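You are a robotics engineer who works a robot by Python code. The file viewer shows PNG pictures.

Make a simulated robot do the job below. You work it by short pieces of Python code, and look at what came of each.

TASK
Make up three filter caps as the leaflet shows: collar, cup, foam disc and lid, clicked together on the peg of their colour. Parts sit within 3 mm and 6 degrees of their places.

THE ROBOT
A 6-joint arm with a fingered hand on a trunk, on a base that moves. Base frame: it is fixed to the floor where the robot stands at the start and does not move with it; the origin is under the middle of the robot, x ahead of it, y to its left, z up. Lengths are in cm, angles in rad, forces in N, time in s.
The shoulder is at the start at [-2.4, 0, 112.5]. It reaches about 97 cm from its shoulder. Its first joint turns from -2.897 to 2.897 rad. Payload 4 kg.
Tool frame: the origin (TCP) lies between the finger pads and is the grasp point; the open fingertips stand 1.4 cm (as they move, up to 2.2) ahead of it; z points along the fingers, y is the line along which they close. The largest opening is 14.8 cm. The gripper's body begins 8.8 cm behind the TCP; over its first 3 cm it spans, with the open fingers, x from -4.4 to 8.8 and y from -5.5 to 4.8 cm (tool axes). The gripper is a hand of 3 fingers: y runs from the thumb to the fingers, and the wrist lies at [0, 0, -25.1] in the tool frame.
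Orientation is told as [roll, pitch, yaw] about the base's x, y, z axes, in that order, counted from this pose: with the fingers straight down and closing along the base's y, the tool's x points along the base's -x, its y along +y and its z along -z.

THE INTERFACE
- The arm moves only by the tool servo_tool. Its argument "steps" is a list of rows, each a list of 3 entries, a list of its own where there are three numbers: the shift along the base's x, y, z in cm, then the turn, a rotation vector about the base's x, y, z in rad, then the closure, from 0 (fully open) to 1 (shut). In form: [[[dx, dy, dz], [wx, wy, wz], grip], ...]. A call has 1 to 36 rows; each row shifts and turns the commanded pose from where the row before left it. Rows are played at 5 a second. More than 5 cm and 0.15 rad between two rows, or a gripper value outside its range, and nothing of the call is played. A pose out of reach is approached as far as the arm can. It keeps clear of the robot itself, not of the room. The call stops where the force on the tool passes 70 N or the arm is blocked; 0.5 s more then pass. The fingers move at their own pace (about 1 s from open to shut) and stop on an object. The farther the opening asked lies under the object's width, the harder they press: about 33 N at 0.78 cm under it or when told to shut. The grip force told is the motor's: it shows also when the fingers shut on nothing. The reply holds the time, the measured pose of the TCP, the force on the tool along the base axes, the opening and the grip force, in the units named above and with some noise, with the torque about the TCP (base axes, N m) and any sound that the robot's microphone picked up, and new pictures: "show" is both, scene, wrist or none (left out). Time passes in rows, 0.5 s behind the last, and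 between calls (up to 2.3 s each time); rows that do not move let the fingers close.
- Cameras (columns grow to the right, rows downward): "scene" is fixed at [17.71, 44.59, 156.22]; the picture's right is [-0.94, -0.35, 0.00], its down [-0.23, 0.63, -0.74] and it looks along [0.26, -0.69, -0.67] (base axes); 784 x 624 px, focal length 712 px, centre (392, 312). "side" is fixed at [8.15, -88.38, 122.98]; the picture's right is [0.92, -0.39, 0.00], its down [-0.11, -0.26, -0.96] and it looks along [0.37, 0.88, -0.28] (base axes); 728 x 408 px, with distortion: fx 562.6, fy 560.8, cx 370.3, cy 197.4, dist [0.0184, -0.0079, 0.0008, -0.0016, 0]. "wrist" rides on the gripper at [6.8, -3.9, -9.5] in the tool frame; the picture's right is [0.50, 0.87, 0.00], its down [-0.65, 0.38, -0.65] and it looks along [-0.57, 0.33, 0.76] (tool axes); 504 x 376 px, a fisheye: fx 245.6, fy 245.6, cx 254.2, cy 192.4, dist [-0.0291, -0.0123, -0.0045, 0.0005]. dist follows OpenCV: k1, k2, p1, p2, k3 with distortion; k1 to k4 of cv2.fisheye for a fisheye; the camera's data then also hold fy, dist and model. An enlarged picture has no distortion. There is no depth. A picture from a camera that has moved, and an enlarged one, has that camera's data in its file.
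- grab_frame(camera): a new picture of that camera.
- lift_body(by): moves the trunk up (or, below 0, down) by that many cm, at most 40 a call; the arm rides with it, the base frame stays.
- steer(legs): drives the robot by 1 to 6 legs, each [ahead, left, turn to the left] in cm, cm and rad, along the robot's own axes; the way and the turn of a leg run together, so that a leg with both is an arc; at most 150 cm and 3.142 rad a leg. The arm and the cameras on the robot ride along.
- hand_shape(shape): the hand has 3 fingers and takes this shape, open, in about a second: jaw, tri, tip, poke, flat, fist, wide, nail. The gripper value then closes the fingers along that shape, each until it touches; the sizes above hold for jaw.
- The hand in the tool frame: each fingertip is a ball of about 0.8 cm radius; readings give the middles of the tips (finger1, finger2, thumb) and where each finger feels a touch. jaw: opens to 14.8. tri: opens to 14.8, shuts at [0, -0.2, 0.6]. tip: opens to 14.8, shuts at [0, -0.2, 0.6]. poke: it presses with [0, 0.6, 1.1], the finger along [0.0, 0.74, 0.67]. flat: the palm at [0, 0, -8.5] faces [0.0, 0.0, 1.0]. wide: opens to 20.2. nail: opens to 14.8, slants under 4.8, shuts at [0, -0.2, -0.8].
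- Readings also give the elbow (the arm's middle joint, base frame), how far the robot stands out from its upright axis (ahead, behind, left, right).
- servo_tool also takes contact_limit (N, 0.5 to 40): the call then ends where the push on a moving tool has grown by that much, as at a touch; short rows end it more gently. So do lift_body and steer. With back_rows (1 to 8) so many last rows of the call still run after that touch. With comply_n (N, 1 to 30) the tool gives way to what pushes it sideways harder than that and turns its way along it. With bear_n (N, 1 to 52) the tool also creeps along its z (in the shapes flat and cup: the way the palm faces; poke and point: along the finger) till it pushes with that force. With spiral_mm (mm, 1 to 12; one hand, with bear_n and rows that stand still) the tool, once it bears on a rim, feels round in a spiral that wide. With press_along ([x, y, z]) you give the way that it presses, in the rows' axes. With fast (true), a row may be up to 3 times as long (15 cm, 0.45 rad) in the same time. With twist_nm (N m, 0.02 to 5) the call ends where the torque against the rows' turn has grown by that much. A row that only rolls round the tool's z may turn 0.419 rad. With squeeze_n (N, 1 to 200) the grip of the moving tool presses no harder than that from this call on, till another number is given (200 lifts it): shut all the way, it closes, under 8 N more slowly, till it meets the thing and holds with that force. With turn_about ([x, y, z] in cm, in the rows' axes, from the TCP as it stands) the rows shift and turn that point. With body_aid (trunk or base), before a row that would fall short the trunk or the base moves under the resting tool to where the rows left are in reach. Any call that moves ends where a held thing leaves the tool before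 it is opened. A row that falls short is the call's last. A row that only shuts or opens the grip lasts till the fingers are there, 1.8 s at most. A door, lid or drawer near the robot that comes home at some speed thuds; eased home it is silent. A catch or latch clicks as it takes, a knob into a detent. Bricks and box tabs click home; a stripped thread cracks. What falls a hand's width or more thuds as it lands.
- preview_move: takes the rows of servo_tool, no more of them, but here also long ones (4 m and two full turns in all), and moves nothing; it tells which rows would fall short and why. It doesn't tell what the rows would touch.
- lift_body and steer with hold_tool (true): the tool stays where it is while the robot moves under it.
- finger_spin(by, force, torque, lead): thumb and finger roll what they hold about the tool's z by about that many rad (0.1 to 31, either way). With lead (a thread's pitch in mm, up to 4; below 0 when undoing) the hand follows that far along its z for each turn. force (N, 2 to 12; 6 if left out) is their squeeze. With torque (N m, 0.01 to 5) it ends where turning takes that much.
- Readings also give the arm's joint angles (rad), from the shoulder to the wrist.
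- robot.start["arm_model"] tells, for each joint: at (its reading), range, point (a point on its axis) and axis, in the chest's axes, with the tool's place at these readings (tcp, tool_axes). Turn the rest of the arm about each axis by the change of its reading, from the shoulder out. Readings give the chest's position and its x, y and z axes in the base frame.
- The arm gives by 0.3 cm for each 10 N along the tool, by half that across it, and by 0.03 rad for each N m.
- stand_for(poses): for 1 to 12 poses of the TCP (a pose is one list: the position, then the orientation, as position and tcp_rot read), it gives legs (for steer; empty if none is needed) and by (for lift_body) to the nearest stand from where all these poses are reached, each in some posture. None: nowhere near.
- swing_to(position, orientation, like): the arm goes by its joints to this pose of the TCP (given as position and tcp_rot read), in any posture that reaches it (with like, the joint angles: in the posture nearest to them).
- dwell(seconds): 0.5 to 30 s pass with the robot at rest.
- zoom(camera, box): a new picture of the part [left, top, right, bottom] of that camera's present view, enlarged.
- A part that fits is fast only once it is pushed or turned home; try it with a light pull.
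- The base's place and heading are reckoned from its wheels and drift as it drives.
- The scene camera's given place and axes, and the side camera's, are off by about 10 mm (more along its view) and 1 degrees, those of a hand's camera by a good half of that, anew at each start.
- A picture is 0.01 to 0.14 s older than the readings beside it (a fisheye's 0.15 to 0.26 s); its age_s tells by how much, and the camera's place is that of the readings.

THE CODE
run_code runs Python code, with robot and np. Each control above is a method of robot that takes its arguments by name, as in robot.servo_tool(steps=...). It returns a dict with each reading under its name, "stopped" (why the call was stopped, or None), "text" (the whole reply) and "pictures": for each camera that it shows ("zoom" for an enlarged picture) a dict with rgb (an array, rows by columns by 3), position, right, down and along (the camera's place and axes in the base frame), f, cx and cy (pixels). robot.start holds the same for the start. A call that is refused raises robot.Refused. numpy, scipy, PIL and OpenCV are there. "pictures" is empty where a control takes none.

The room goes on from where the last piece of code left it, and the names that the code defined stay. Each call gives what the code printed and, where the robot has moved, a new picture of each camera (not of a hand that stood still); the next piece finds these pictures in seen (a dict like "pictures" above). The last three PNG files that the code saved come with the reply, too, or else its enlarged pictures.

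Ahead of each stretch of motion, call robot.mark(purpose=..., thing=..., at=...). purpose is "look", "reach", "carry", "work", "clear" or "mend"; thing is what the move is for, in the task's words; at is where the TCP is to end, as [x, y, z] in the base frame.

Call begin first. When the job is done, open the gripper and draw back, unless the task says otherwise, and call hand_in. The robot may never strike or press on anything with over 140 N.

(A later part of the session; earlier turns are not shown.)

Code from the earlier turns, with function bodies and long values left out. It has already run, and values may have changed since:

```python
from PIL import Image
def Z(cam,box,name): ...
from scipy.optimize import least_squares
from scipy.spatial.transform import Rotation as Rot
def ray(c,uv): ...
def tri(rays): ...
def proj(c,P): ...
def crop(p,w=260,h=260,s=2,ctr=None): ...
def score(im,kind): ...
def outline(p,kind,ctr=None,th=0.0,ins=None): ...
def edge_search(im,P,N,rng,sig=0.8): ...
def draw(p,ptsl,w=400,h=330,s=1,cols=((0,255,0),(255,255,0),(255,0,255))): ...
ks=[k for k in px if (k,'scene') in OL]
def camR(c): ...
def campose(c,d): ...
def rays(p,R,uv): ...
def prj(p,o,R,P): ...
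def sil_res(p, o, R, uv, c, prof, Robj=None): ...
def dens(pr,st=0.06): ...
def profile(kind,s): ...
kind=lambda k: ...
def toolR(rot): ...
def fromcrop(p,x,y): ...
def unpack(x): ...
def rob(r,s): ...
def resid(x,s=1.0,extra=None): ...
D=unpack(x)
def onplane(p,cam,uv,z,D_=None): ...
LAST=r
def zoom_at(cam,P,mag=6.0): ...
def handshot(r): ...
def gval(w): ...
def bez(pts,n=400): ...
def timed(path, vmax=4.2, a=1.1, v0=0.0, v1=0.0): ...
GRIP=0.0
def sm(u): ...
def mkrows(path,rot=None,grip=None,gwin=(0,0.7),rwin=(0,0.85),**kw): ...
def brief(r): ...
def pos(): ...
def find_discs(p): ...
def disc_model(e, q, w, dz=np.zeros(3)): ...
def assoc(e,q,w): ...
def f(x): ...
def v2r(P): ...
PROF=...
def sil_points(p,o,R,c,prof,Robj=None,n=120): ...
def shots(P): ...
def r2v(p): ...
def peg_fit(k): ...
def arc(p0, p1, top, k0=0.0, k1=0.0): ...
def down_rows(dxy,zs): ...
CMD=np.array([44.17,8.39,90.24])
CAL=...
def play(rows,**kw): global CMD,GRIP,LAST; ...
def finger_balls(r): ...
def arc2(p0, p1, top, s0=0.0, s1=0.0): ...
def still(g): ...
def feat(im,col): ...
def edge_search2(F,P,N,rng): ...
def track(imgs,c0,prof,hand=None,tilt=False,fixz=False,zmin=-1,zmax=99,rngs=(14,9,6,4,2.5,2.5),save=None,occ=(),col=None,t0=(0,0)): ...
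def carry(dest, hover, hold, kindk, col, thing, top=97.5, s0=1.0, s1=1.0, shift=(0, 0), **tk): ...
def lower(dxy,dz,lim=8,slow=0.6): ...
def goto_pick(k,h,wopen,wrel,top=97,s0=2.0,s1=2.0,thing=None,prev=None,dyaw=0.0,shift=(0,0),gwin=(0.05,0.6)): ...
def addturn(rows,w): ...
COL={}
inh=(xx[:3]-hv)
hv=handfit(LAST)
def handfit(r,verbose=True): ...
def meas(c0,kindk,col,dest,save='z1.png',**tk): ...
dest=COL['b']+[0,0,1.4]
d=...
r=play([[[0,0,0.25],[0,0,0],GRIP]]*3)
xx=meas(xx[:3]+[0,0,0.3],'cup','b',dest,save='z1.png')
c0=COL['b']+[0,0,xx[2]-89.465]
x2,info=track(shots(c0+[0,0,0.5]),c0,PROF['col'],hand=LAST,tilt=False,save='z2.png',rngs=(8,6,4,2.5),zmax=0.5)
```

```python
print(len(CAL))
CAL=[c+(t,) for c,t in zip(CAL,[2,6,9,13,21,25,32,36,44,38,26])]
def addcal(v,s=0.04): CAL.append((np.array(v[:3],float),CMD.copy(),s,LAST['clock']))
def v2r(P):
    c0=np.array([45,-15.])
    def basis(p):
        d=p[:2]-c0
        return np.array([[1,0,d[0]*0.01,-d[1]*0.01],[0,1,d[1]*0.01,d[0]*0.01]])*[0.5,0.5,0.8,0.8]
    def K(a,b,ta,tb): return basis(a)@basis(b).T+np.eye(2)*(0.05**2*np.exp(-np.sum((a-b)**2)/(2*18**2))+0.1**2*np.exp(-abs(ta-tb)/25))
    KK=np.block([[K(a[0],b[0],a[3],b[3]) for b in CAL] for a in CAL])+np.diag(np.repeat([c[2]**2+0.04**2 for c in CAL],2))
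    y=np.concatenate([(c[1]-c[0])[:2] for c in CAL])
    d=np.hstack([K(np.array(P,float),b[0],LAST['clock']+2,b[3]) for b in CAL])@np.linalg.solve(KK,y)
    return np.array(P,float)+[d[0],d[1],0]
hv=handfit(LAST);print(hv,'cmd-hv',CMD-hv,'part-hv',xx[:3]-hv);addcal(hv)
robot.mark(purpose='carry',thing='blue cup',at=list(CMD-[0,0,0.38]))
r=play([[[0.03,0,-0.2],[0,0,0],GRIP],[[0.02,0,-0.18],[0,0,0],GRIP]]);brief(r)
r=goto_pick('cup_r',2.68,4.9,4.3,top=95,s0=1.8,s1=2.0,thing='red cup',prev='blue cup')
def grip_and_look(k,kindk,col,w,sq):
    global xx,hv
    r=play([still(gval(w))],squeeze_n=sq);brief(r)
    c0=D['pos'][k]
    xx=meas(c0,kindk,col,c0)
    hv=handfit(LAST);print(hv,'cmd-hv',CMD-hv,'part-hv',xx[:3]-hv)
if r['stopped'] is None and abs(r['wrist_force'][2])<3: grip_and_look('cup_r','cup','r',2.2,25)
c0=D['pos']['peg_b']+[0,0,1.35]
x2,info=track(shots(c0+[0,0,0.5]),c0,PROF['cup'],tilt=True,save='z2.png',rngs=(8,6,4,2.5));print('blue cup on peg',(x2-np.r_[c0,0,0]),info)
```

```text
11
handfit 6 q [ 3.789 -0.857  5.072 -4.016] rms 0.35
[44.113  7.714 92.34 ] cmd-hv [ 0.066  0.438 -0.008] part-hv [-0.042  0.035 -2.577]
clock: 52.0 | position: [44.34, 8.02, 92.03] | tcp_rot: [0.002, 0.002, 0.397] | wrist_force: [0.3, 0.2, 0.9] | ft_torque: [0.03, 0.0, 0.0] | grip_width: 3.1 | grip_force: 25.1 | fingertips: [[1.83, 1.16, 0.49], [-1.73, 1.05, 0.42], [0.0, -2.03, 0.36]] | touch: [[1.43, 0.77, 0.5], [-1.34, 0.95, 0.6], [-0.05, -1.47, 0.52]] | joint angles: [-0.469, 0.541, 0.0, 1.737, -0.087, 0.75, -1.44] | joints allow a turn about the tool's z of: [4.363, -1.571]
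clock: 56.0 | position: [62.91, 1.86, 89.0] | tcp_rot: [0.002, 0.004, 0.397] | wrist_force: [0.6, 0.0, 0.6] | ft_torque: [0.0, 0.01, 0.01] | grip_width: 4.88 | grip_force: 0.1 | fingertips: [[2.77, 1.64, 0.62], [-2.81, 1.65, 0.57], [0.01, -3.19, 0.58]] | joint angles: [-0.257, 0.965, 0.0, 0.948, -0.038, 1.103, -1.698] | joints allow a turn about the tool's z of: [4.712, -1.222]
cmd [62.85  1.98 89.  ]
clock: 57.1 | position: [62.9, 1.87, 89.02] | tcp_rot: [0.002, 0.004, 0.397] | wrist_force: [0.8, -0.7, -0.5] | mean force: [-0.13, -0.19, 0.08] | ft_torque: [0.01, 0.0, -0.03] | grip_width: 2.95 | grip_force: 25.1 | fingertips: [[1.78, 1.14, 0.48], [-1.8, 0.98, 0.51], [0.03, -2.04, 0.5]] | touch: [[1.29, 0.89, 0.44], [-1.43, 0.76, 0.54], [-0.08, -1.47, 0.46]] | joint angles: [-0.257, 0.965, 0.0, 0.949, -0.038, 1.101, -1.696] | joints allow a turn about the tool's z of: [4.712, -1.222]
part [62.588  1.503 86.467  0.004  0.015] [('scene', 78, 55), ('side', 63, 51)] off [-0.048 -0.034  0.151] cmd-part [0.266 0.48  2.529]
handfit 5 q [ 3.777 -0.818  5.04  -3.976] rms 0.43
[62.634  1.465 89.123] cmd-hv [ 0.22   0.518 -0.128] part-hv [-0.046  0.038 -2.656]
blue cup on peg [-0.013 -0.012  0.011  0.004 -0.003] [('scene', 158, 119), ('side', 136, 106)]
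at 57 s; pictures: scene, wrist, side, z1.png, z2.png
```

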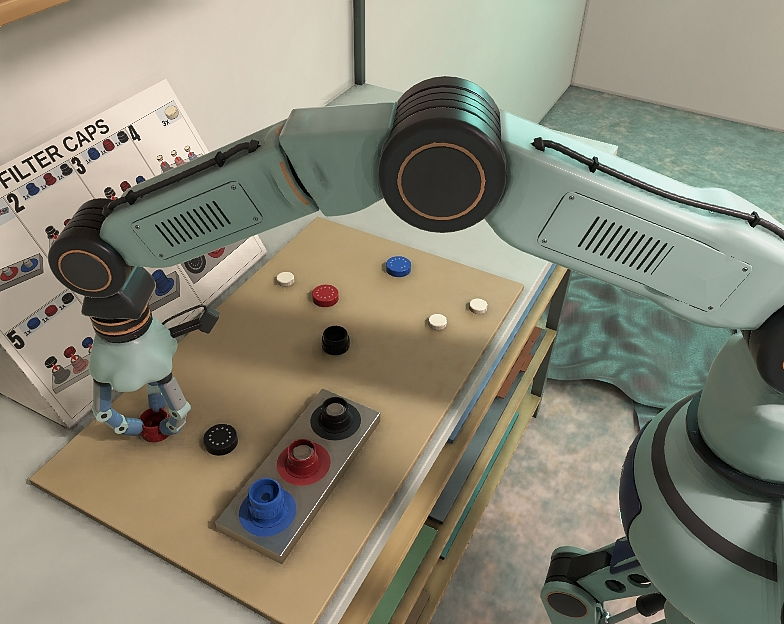

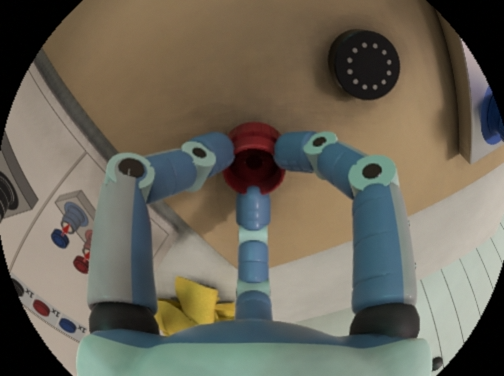

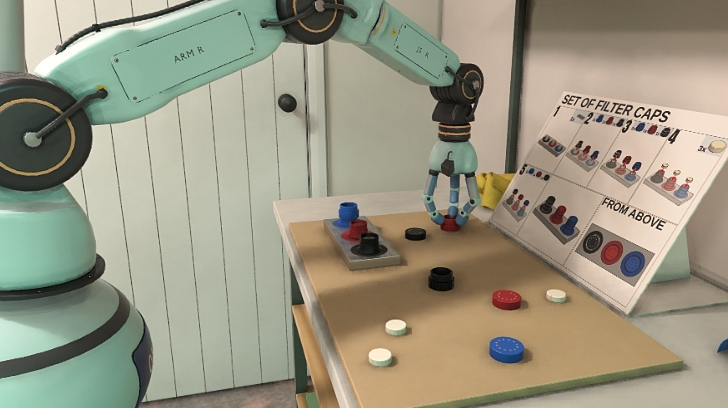

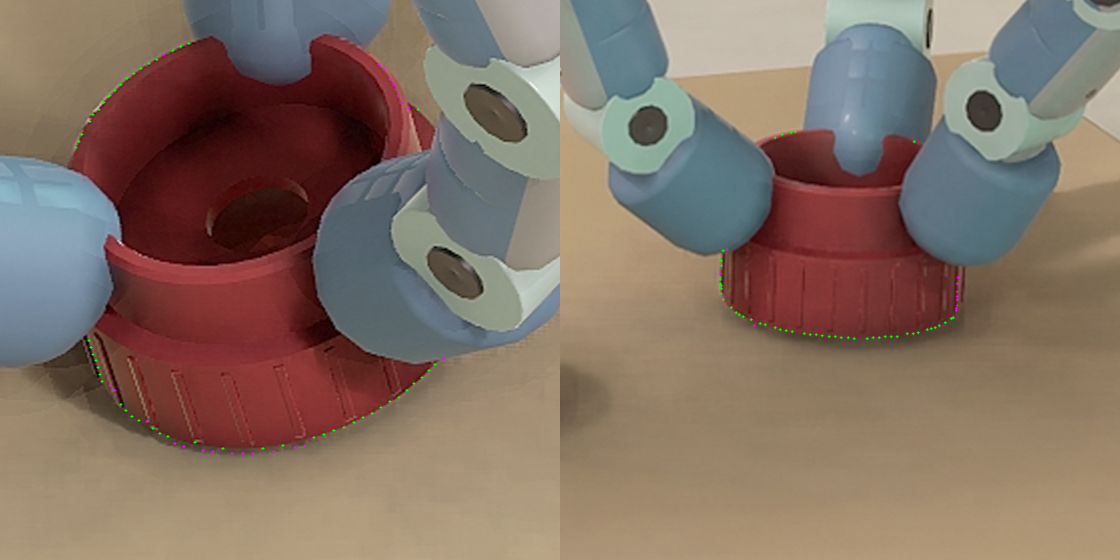

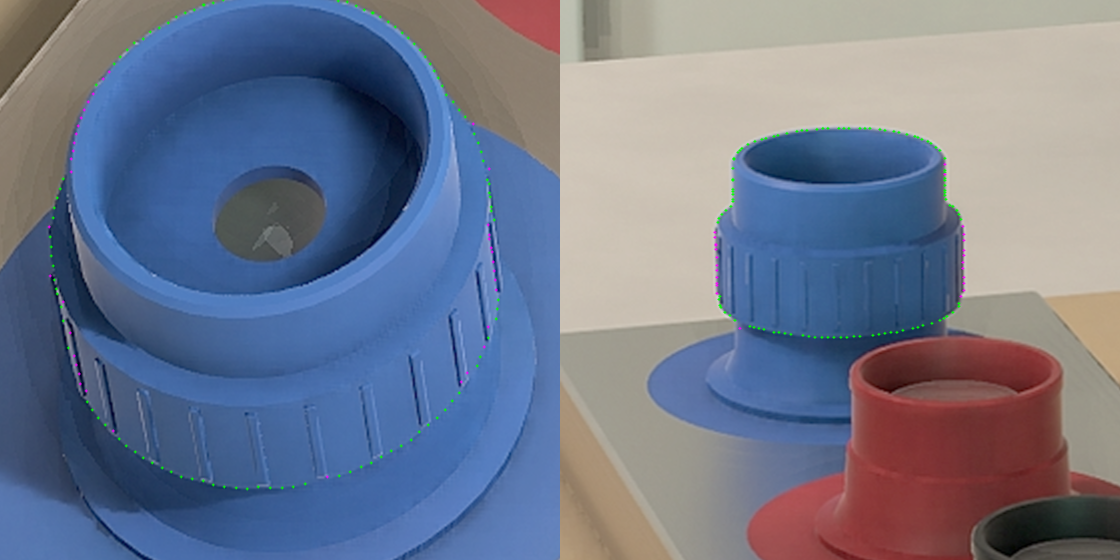

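```python
addcal(hv,0.06)
ZCUP=1.36
def put_cup(c,name):
    global xx,hv
    dest=COL[c]+[0,0,ZCUP];inh=xx[:3]-hv
    xx=carry(dest,1.55,2.6,'cup',c,name+' cup',top=96,s0=2.0,s1=1.0,shift=-inh[:2])
    d=dest-xx[:3]
    if np.hypot(*d[:2])>0.10:
        dz=xx[2]-(D['zp']+2.5+0.12);d=d*0.7
        r=play([[[d[0]*0.6,d[1]*0.6,-dz/2],[0,0,0],GRIP],[[d[0]*0.4,d[1]*0.4,-dz/2],[0,0,0],GRIP]],contact_limit=5)
        xx=meas(xx[:3]+[d[0],d[1],-dz],'cup',c,dest,rngs=(8,5,3,2.5))
        d=dest-xx[:3]
    assert np.hypot(*d[:2])<=0.11
    robot.mark(purpose='work',thing=name+' cup',at=list(CMD+d))
    tot=-d[2]+0.42;n=int(np.ceil((tot-0.1)/0.22))
    r=play([[[d[0]*0.7,d[1]*0.7,-0.1],[0,0,0],GRIP]]+[[[0,0,-(tot-0.1)/n],[0,0,0],GRIP]]*n,contact_limit=14);brief(r)
    xx=meas(dest,'cup',c,dest,save='z2.png',rngs=(10,6,4,2.5))
    return r
r=put_cup('r','red')
```

```text
clock: 60.2 | position: [43.38, 1.24, 93.5] | tcp_rot: [0.002, 0.004, 0.397] | wrist_force: [-0.2, 0.2, -0.2] | ft_torque: [0.0, 0.03, -0.02] | grip_width: 2.96 | grip_force: 24.9 | fingertips: [[1.78, 1.14, 0.48], [-1.77, 1.06, 0.51], [0.03, -2.04, 0.5]] | touch: [[1.38, 0.84, 0.56], [-1.5, 0.76, 0.57], [0.02, -1.47, 0.44]] | joint angles: [-0.347, 0.438, 0.0, 1.866, -0.068, 0.717, -1.574] | joints allow a turn about the tool's z of: [4.538, -1.396]
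part [43.27   0.717 90.894  0.038  0.037] [('scene', 80, 59), ('side', 69, 30)] off [0.004 0.026 1.423] cmd-part [0.117 0.401 2.727]
clock: 62.2 | position: [43.4, 1.01, 91.97] | tcp_rot: [0.002, 0.002, 0.397] | wrist_force: [-0.2, -1.3, 8.4] | ft_torque: [0.0, 0.07, 0.05] | grip_width: 2.97 | grip_force: 25.1 | fingertips: [[1.78, 1.14, 0.48], [-1.77, 1.06, 0.51], [0.03, -2.04, 0.5]] | touch: [[1.41, 0.98, 0.61], [-1.42, 0.81, 0.59], [-0.03, -1.51, 0.55]] | joint angles: [-0.344, 0.466, 0.0, 1.873, -0.07, 0.681, -1.573] | joints allow a turn about the tool's z of: [4.538, -1.396] | heard: snap
part [43.287  0.699 89.468  0.002 -0.001] [('scene', 75, 57), ('side', 69, 62)] off [ 0.021  0.008 -0.004] cmd-part [0.098 0.401 2.311]
at 62 s; pictures: scene, wrist, side, z1.png, z2.png
```

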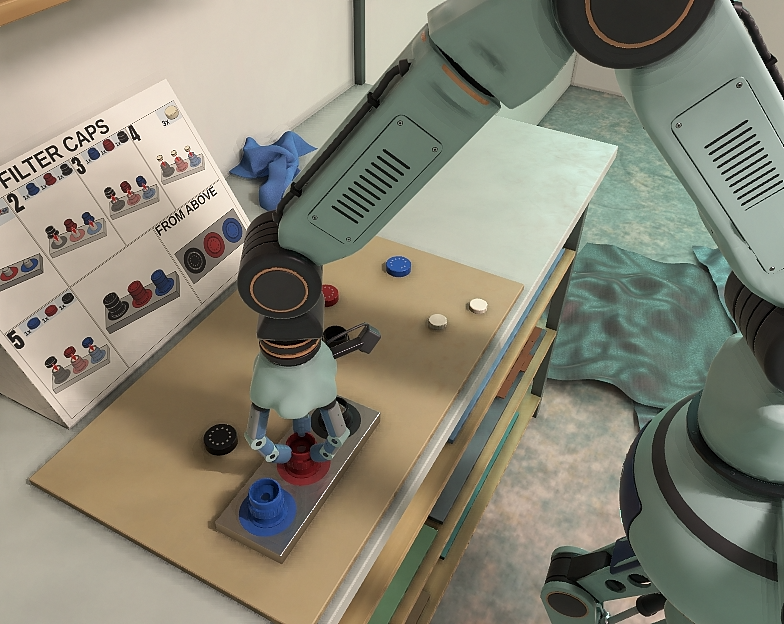

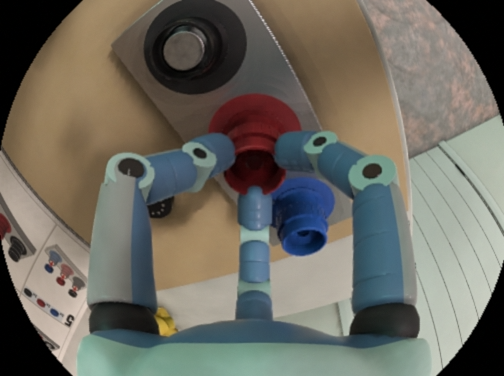

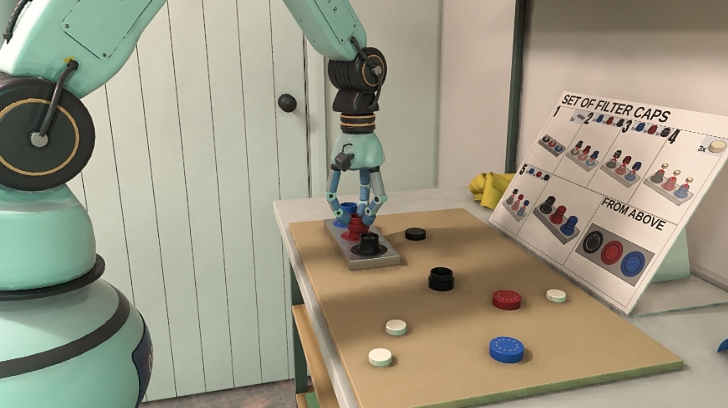

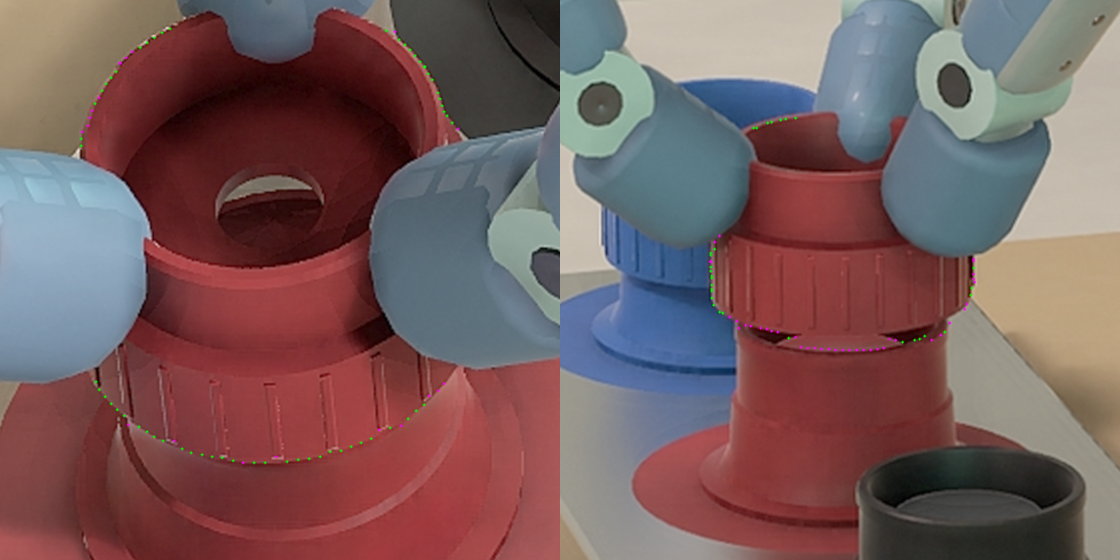

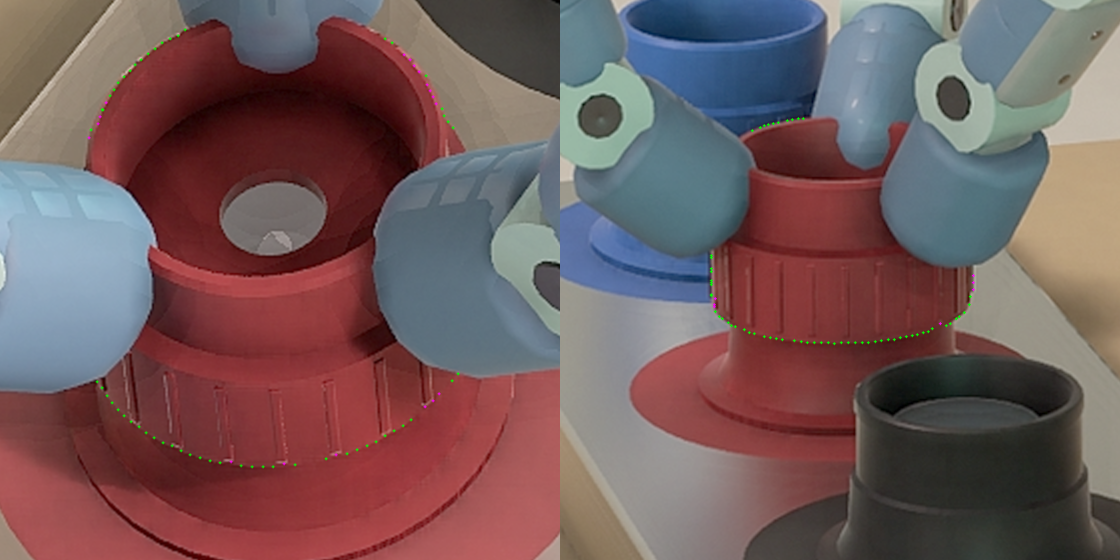

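```python
def pull_check(c,kindk,zseat,name,up=0.72):
    global xx,hv
    robot.mark(purpose='work',thing=name,at=list(CMD+[0,0,up]))
    r=play([[[0,0,up/3],[0,0,0],GRIP]]*3);brief(r)
    dest=np.r_[D['pos']['peg_'+c][:2],zseat]
    xx=meas(xx[:3]+[0,0,0.33],kindk,c,dest,save=None,rngs=(8,5,3,2.5))
    lift=xx[2]-zseat
    c0=np.r_[xx[:2],D['zp']+lift]
    x2,info=track(shots(c0+[0,0,0.8]),c0,PROF['col'],hand=LAST,tilt=False,save='z3.png',rngs=(10,6,4,2.5),zmax=0.5);print('collar lifted',x2[2]-D['zp'],'part lifted',lift,info)
    hv=handfit(LAST);print(hv,'cmd-hv',CMD-hv,'part-hv',xx[:3]-hv);addcal(hv)
    return lift,x2[2]-D['zp'],dest
def set_back(dest,name):
    d=dest-xx[:3]
    robot.mark(purpose='carry',thing=name,at=list(CMD+d))
    r=play([[[d[0]*0.4,d[1]*0.4,(d[2]-0.06)/2],[0,0,0],GRIP]]*2);brief(r)
lift,cl,dest=pull_check('r','cup',D['zp']+ZCUP,'red cup')
assert lift>0.15 and cl>0.6*lift
set_back(dest,'red cup')
r=goto_pick('cup_k',2.66,4.9,4.3,top=96.5,s0=2.0,s1=2.0,thing='black cup',prev='red cup')
if r['stopped'] is None and abs(r['wrist_force'][2])<3: grip_and_look('cup_k','cup','k',2.2,25)
c0=D['pos']['peg_r']+[0,0,ZCUP]
x2,info=track(shots(c0+[0,0,0.5]),c0,PROF['cup'],tilt=True,save='z2.png',rngs=(8,6,4,2.5));print('red cup on peg',(x2-np.r_[c0,0,0]),info)
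```

```text
clock: 63.2 | position: [43.44, 1.06, 92.39] | tcp_rot: [0.002, 0.004, 0.397] | wrist_force: [-1.4, -1.6, -0.4] | ft_torque: [-0.02, 0.02, -0.02] | grip_width: 2.96 | grip_force: 25.2 | fingertips: [[1.78, 1.14, 0.48], [-1.75, 1.02, 0.51], [0.03, -2.04, 0.5]] | touch: [[1.38, 0.83, 0.62], [-1.37, 0.84, 0.54], [-0.04, -1.47, 0.5]] | joint angles: [-0.346, 0.461, 0.0, 1.868, -0.07, 0.695, -1.573] | joints allow a turn about the tool's z of: [4.538, -1.396]
part [43.32   0.706 89.802 -0.003  0.011] [('scene', 76, 55), ('side', 65, 55)] off [0.112 0.053 0.33 ] cmd-part [0.065 0.395 2.697]
collar lifted 0.3621439741093013 part lifted 0.33039883758267763 [('scene', 65, 47), ('side', 56, 27)]
handfit 6 q [ 3.755 -0.826  5.036 -3.98 ] rms 0.43
[43.36   0.697 92.436] cmd-hv [0.024 0.404 0.063] part-hv [-0.041  0.009 -2.634]
clock: 63.8 | position: [43.35, 0.98, 92.03] | tcp_rot: [0.002, 0.002, 0.397] | wrist_force: [0.1, 0.0, 0.1] | ft_torque: [0.02, 0.0, 0.01] | grip_width: 2.96 | grip_force: 25.3 | fingertips: [[1.78, 1.14, 0.48], [-1.75, 1.02, 0.51], [0.03, -2.04, 0.5]] | touch: [[1.31, 0.99, 0.51], [-1.51, 0.82, 0.63], [0.05, -1.53, 0.49]] | joint angles: [-0.344, 0.463, 0.0, 1.876, -0.072, 0.682, -1.573] | joints allow a turn about the tool's z of: [4.538, -1.396]
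clock: 68.2 | position: [48.5, -19.94, 88.81] | tcp_rot: [0.002, 0.004, 0.397] | wrist_force: [0.4, 0.3, -0.3] | ft_torque: [0.02, 0.02, -0.03] | grip_width: 4.66 | grip_force: 0.0 | fingertips: [[2.83, 1.54, 0.57], [-2.8, 1.6, 0.6], [-0.02, -3.14, 0.62]] | joint angles: [0.098, 0.565, 0.0, 1.782, 0.019, 0.665, -2.08] | joints allow a turn about the tool's z of: [5.061, -0.873]
cmd [ 48.29 -19.76  88.98]
clock: 69.3 | position: [48.48, -19.95, 88.81] | tcp_rot: [0.002, 0.004, 0.397] | wrist_force: [-0.5, -0.8, -0.4] | mean force: [-0.1, -0.01, -0.06] | ft_torque: [-0.01, -0.01, 0.0] | grip_width: 2.88 | grip_force: 25.3 | fingertips: [[1.93, 0.97, 0.47], [-1.73, 1.06, 0.57], [-0.05, -1.87, 0.49]] | touch: [[1.64, 0.74, 0.64], [-1.28, 1.0, 0.66], [0.01, -1.47, 0.59]] | joint angles: [0.098, 0.565, 0.0, 1.784, 0.019, 0.663, -2.08] | joints allow a turn about the tool's z of: [5.061, -0.873]
part [ 48.14  -20.227  86.409  -0.042  -0.02 ] [('scene', 71, 70), ('side', 76, 67)] off [-0.033 -0.184  0.094] cmd-part [0.146 0.462 2.566]
handfit 6 q [ 3.798 -0.778  5.057 -3.945] rms 0.39
[ 48.175 -20.273  88.989] cmd-hv [ 0.111  0.508 -0.014] part-hv [-0.035  0.046 -2.58 ]
red cup on peg [ 0.011 -0.     0.003  0.007 -0.   ] [('scene', 161, 127), ('side', 133, 108)]
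at 69 s; pictures: scene, wrist, side, z3.png, z1.png, z2.png
```

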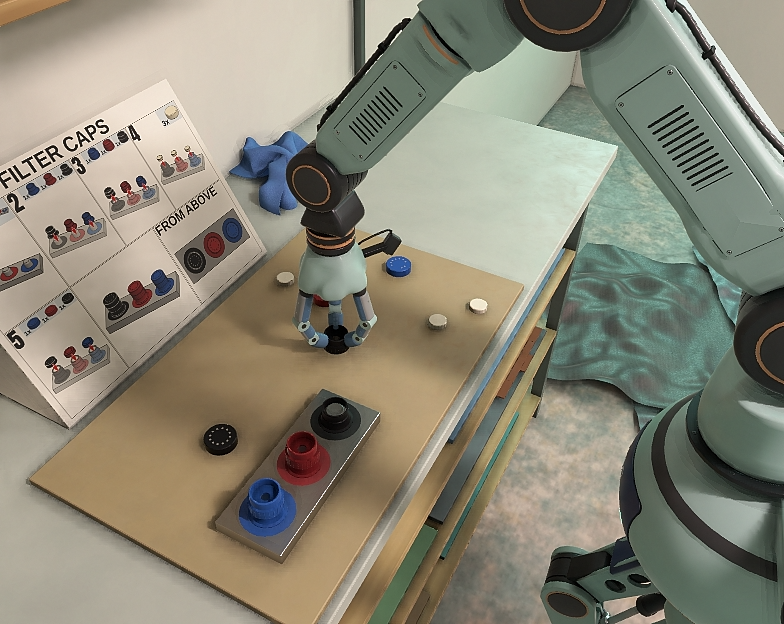

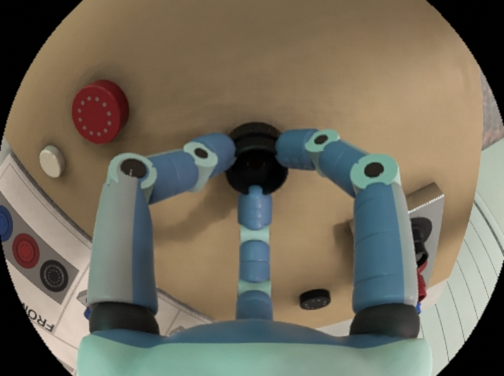

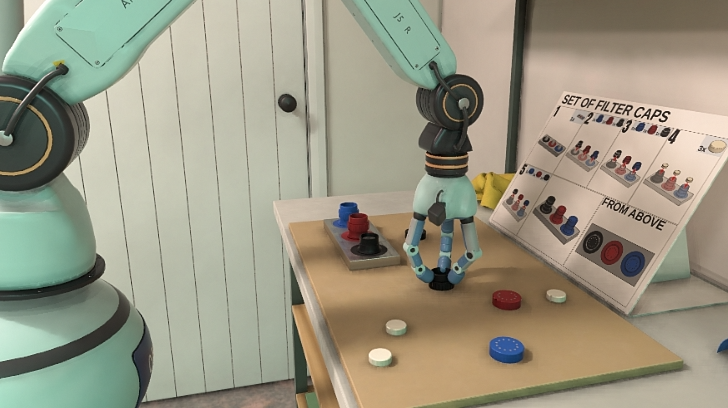

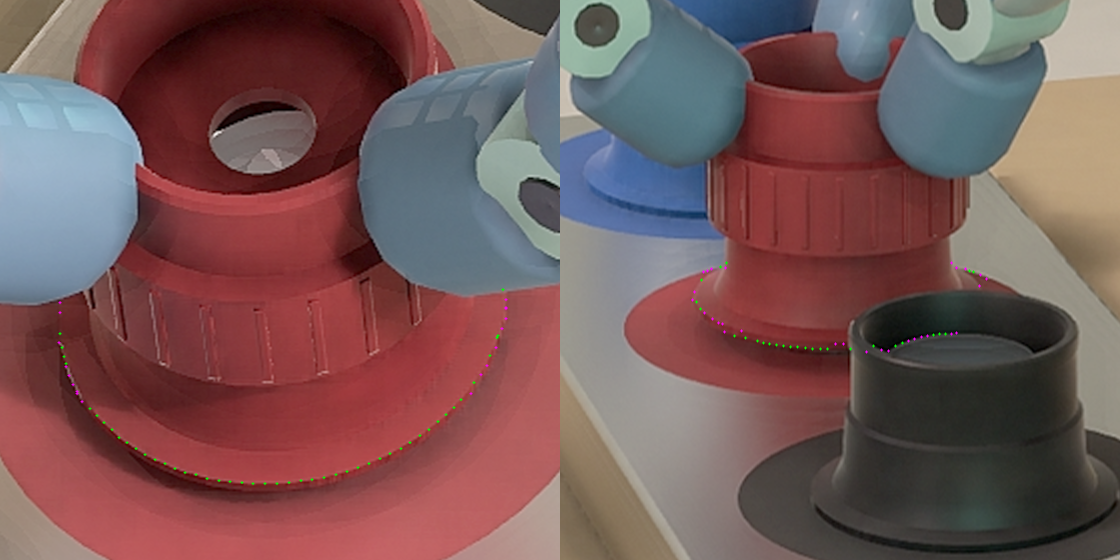

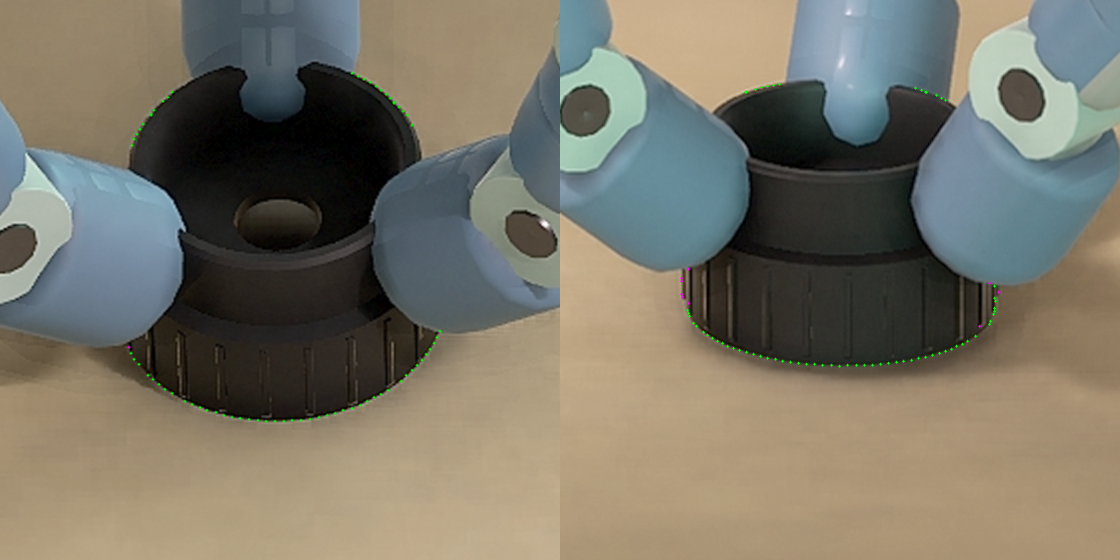

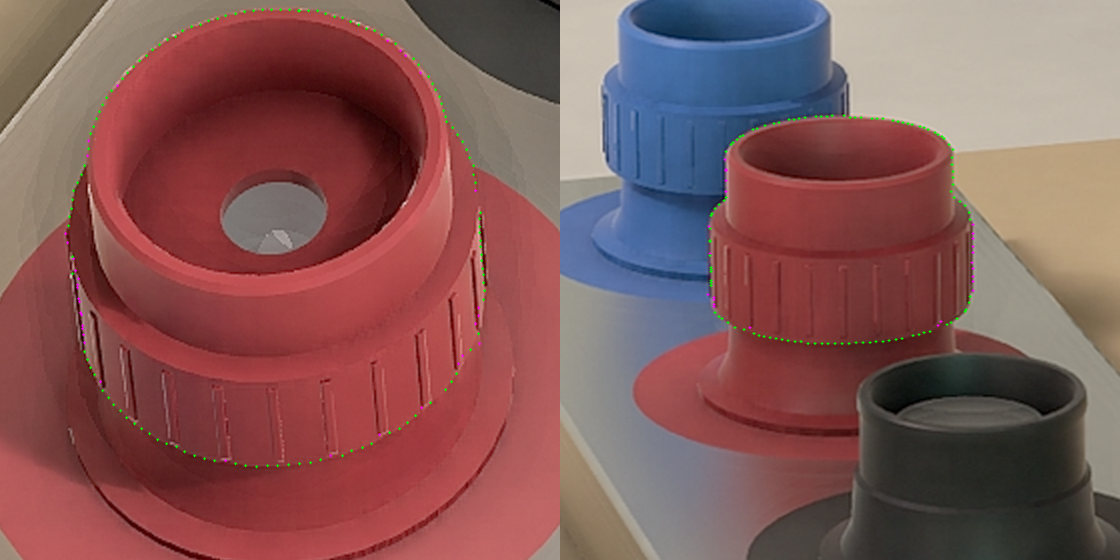

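```python
addcal(hv,0.08)
TILT=np.zeros(3)
def carry(dest,hover,hold,kindk,col,thing,top=97.5,s0=1.0,s1=1.0,shift=(0,0),w=None,**tk):
    global TILT
    tgt=v2r(dest)+[shift[0],shift[1],hover+hold]
    robot.mark(purpose='carry',thing=thing,at=list(tgt-[0,0,hover]))
    rows=mkrows(arc2(CMD,tgt,top,s0,s1),a=0.9)
    if w is not None: addturn(rows,w);TILT=TILT+w
    pv=robot.preview_move(steps=rows)['text'].split('\n')[0];assert 'every row' in pv,pv
    r=play(rows);brief(r)
    c0=np.array(dest)+[0,0,hover]
    return meas(c0,kindk,col,dest,**tk)
w=np.array([-xx[3]*0.85,-xx[4]*0.85,0])
inh=Rot.from_rotvec(w).apply(xx[:3]-hv);print(inh)
dest=COL['k']+[0,0,ZCUP]
xx=carry(dest,1.6,-inh[2],'cup','k','black cup',top=95.5,s0=2.0,s1=1.0,shift=-inh[:2],w=w,rngs=(9,6,4,2.5,2.5))
```

```text
[-0.079  0.137 -2.576]
clock: 71.9 | position: [42.54, -6.4, 93.67] | tcp_rot: [0.037, 0.004, 0.398] | wrist_force: [-0.4, -0.5, 0.8] | ft_torque: [0.02, -0.02, 0.01] | grip_width: 2.87 | grip_force: 25.0 | fingertips: [[1.93, 1.14, 0.48], [-1.75, 1.16, 0.5], [-0.05, -1.87, 0.49]] | touch: [[1.63, 0.82, 0.62], [-1.45, 0.93, 0.61], [0.07, -1.48, 0.43]] | joint angles: [-0.178, 0.38, 0.0, 1.962, 0.017, 0.679, -1.808] | joints allow a turn about the tool's z of: [4.712, -1.222]
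part [42.269 -6.577 91.038 -0.033 -0.018] [('scene', 70, 52), ('side', 72, 51)] off [-0.052 -0.041  1.566] cmd-part [0.18  0.375 2.609]
at 72 s; pictures: scene, wrist, side, z1.png
```

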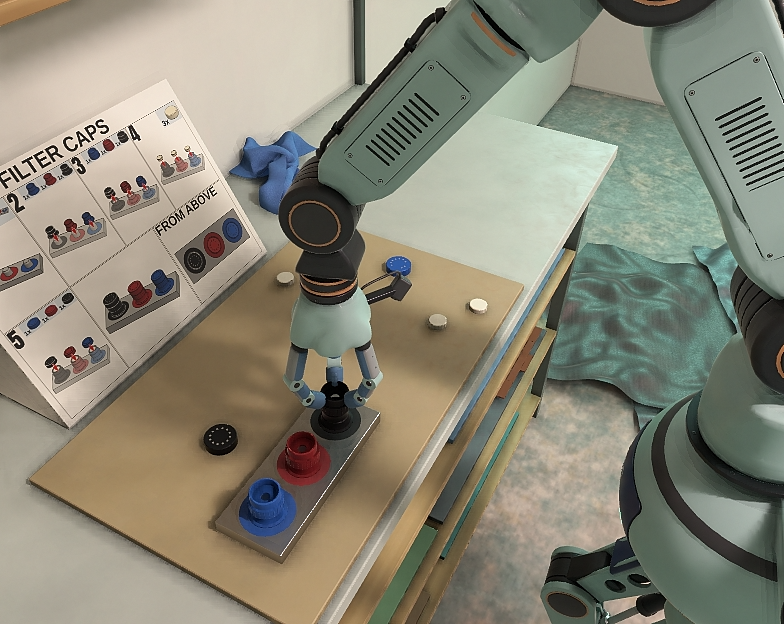

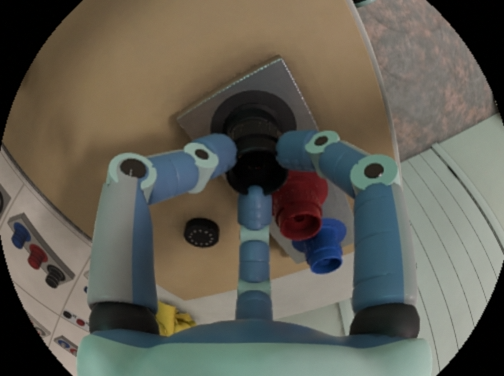

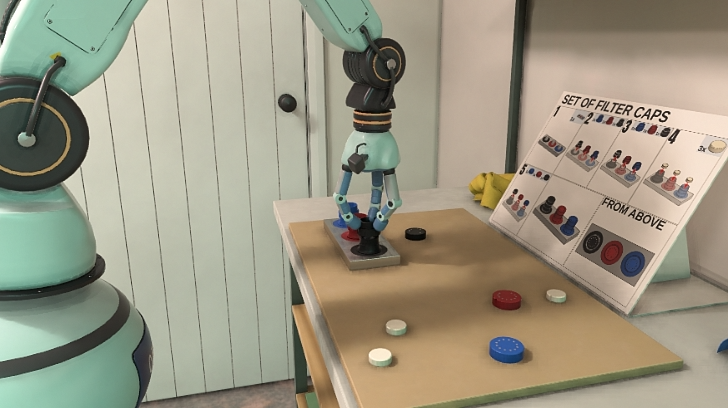

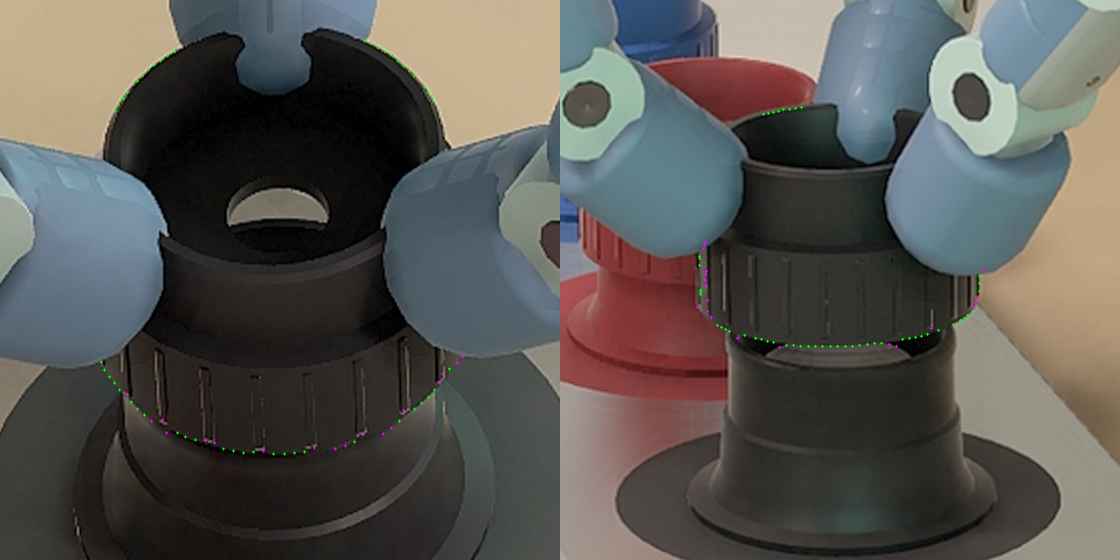

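```python
d=dest-xx[:3]
robot.mark(purpose='work',thing='black cup',at=list(CMD+d))
tot=-d[2]+0.36;n=int(np.ceil((tot-0.1)/0.22))
r=play([[[d[0]*0.7,d[1]*0.7,-0.1],[0,0,0],GRIP]]+[[[0,0,-(tot-0.1)/n],[0,0,0],GRIP]]*n,contact_limit=14);brief(r)
xx=meas(dest,'cup','k',dest,save='z2.png',rngs=(10,6,4,2.5))
```

```text
clock: 74.2 | position: [42.47, -6.29, 91.9] | tcp_rot: [0.039, 0.002, 0.397] | wrist_force: [-1.4, 0.1, 6.4] | ft_torque: [0.08, 0.04, -0.01] | grip_width: 2.88 | grip_force: 25.3 | fingertips: [[1.81, 1.1, 0.49], [-1.74, 1.0, 0.56], [-0.05, -1.87, 0.49]] | touch: [[1.58, 0.96, 0.93], [-1.45, 1.01, 0.8], [-0.05, -1.43, 0.51]] | joint angles: [-0.178, 0.415, 0.0, 1.965, 0.023, 0.642, -1.812] | joints allow a turn about the tool's z of: [4.712, -1.222] | heard: snap
part [42.36  -6.513 89.463 -0.034 -0.022] [('scene', 65, 53), ('side', 61, 46)] off [ 0.039  0.022 -0.009] cmd-part [0.125 0.341 2.258]
at 74 s; pictures: scene, wrist, side, z2.png
```

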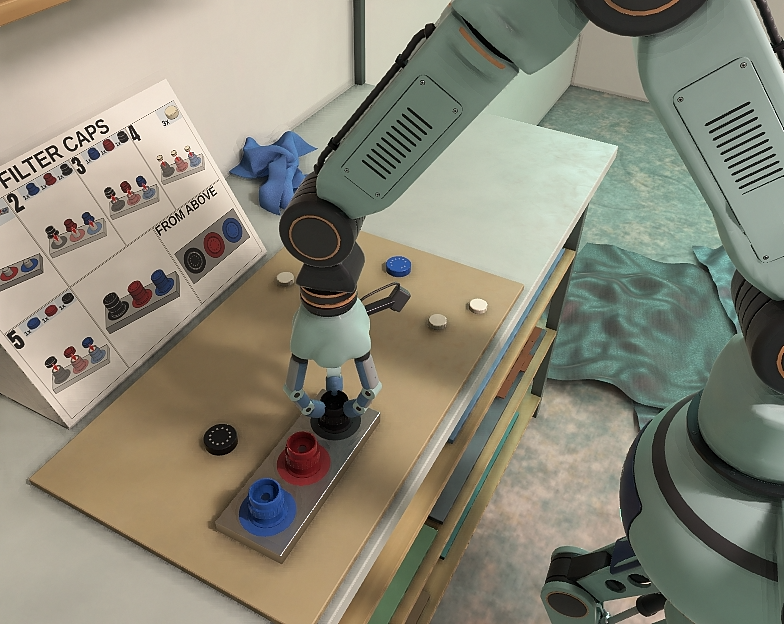

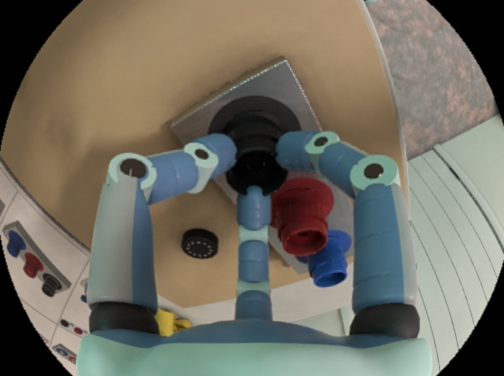

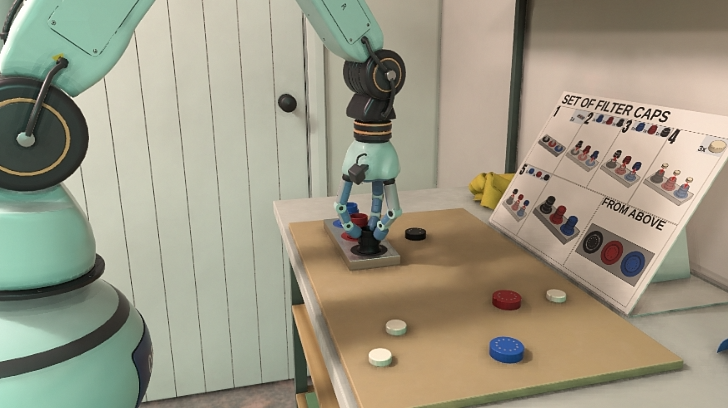

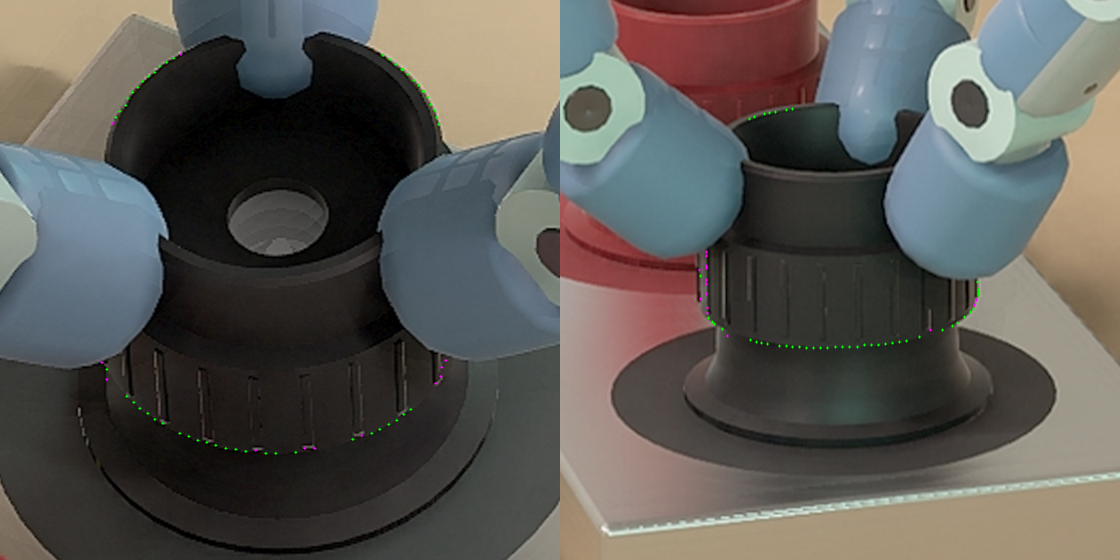

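```python
lift,cl,dest=pull_check('k','cup',D['zp']+ZCUP,'black cup')
assert lift>0.15 and cl>0.6*lift
set_back(dest,'black cup')
def goto_pick(k,h,wopen,wrel,top=97,s0=2.0,s1=2.0,thing=None,prev=None,dyaw=0.0,shift=(0,0),gwin=(0.05,0.6)):
    global TILT
    tgt=v2r(D['pos'][k])+[shift[0],shift[1],h]
    if wrel:
        robot.mark(purpose='clear',thing=prev,at=list(CMD+[0,0,s0]))
        r=play([still(gval(wrel))])
    robot.mark(purpose='reach',thing=thing,at=list(tgt))
    rows=mkrows(arc2(CMD,tgt,top,s0,s1),grip=gval(wopen),gwin=gwin,a=0.9)
    addturn(rows,np.array([0,0,dyaw])-TILT);TILT=np.zeros(3)
    pv=robot.preview_move(steps=rows)['text'].split('\n')[0];assert 'every row' in pv,pv
    r=play(rows);brief(r);print('cmd',CMD.round(2));return r
r=goto_pick('foam2',1.7,4.0,4.3,top=95.5,s0=1.8,s1=1.5,thing='foam disc',prev='black cup')
hv=handfit(LAST);print(hv,'cmd-hv',CMD-hv,'foam-hv',D['pos']['foam2']-hv)
CUP={}
for c in 'brk':
    c0=D['pos']['peg_'+c]+[0,0,ZCUP]
    x2,info=track(shots(c0+[0,0,0.5]),c0,PROF['cup'],tilt=True,save='z2.png',rngs=(8,6,4,2.5));print(c,'cup on peg',(x2-np.r_[c0,0,0]),info)
    CUP[c]=x2[:3]+2.32*np.array([x2[4],-x2[3],0])
Image.fromarray(zoom_at('side',D['pos']['foam2']+[0,0,1.5],5)['rgb']).save('z1.png')
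```

```text
clock: 75.0 | position: [42.53, -6.18, 92.4] | tcp_rot: [0.037, 0.001, 0.397] | wrist_force: [-0.1, -0.7, -0.1] | ft_torque: [-0.03, -0.02, 0.02] | grip_width: 2.85 | grip_force: 24.8 | fingertips: [[1.81, 1.1, 0.49], [-1.74, 1.0, 0.56], [-0.05, -1.87, 0.49]] | touch: [[1.57, 0.82, 0.83], [-1.39, 1.05, 0.8], [-0.11, -1.53, 0.45]] | joint angles: [-0.18, 0.403, 0.0, 1.965, 0.017, 0.651, -1.805] | joints allow a turn about the tool's z of: [4.712, -1.222]
part [42.317 -6.449 89.928 -0.044 -0.009] [('scene', 61, 46), ('side', 64, 47)] off [ 0.042 -0.003  0.456] cmd-part [0.168 0.276 2.513]
collar lifted 0.4984012514037204 part lifted 0.4563194164479256 [('scene', 68, 50), ('side', 63, 30)]
handfit 6 q [ 3.757 -0.788  5.046 -3.94 ] rms 0.37
[42.359 -6.481 92.543] cmd-hv [ 0.126  0.309 -0.102] part-hv [-0.042  0.032 -2.615]
clock: 75.7 | position: [42.49, -6.16, 91.96] | tcp_rot: [0.037, 0.003, 0.397] | wrist_force: [0.1, -0.5, 0.9] | ft_torque: [-0.02, -0.03, 0.02] | grip_width: 2.85 | grip_force: 24.8 | fingertips: [[1.81, 1.1, 0.49], [-1.74, 1.0, 0.56], [-0.05, -1.87, 0.49]] | touch: [[1.63, 0.78, 0.77], [-1.49, 0.98, 0.8], [0.05, -1.54, 0.46]] | joint angles: [-0.182, 0.412, 0.0, 1.967, 0.017, 0.642, -1.805] | joints allow a turn about the tool's z of: [4.712, -1.222]
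clock: 79.9 | position: [36.41, -29.28, 88.05] | tcp_rot: [0.002, 0.0, 0.396] | wrist_force: [0.2, 0.1, 0.1] | ft_torque: [0.01, -0.02, 0.04] | grip_width: 4.0 | grip_force: 0.0 | fingertips: [[2.42, 1.44, 0.64], [-2.38, 1.37, 0.6], [-0.03, -2.78, 0.6]] | joint angles: [0.356, 0.426, 0.0, 2.136, 0.106, 0.457, -2.419] | joints allow a turn about the tool's z of: [5.411, -0.524]
cmd [ 36.39 -29.16  88.02]
handfit 6 q [ 4.35  -0.842  5.439 -4.069] rms 0.31
[ 36.254 -29.484  88.184] cmd-hv [ 0.137  0.324 -0.169] foam-hv [ 0.048  0.124 -1.869]
b cup on peg [-0.012 -0.01   0.001  0.005 -0.002] [('scene', 157, 121), ('side', 121, 89)]
r cup on peg [0.004 0.003 0.004 0.008 0.004] [('scene', 158, 124), ('side', 90, 73)]
k cup on peg [-0.011  0.057 -0.036 -0.002 -0.004] [('scene', 148, 110), ('side', 64, 17)]
at 80 s; pictures: scene, wrist, side, z3.png, z2.png, z1.png
```

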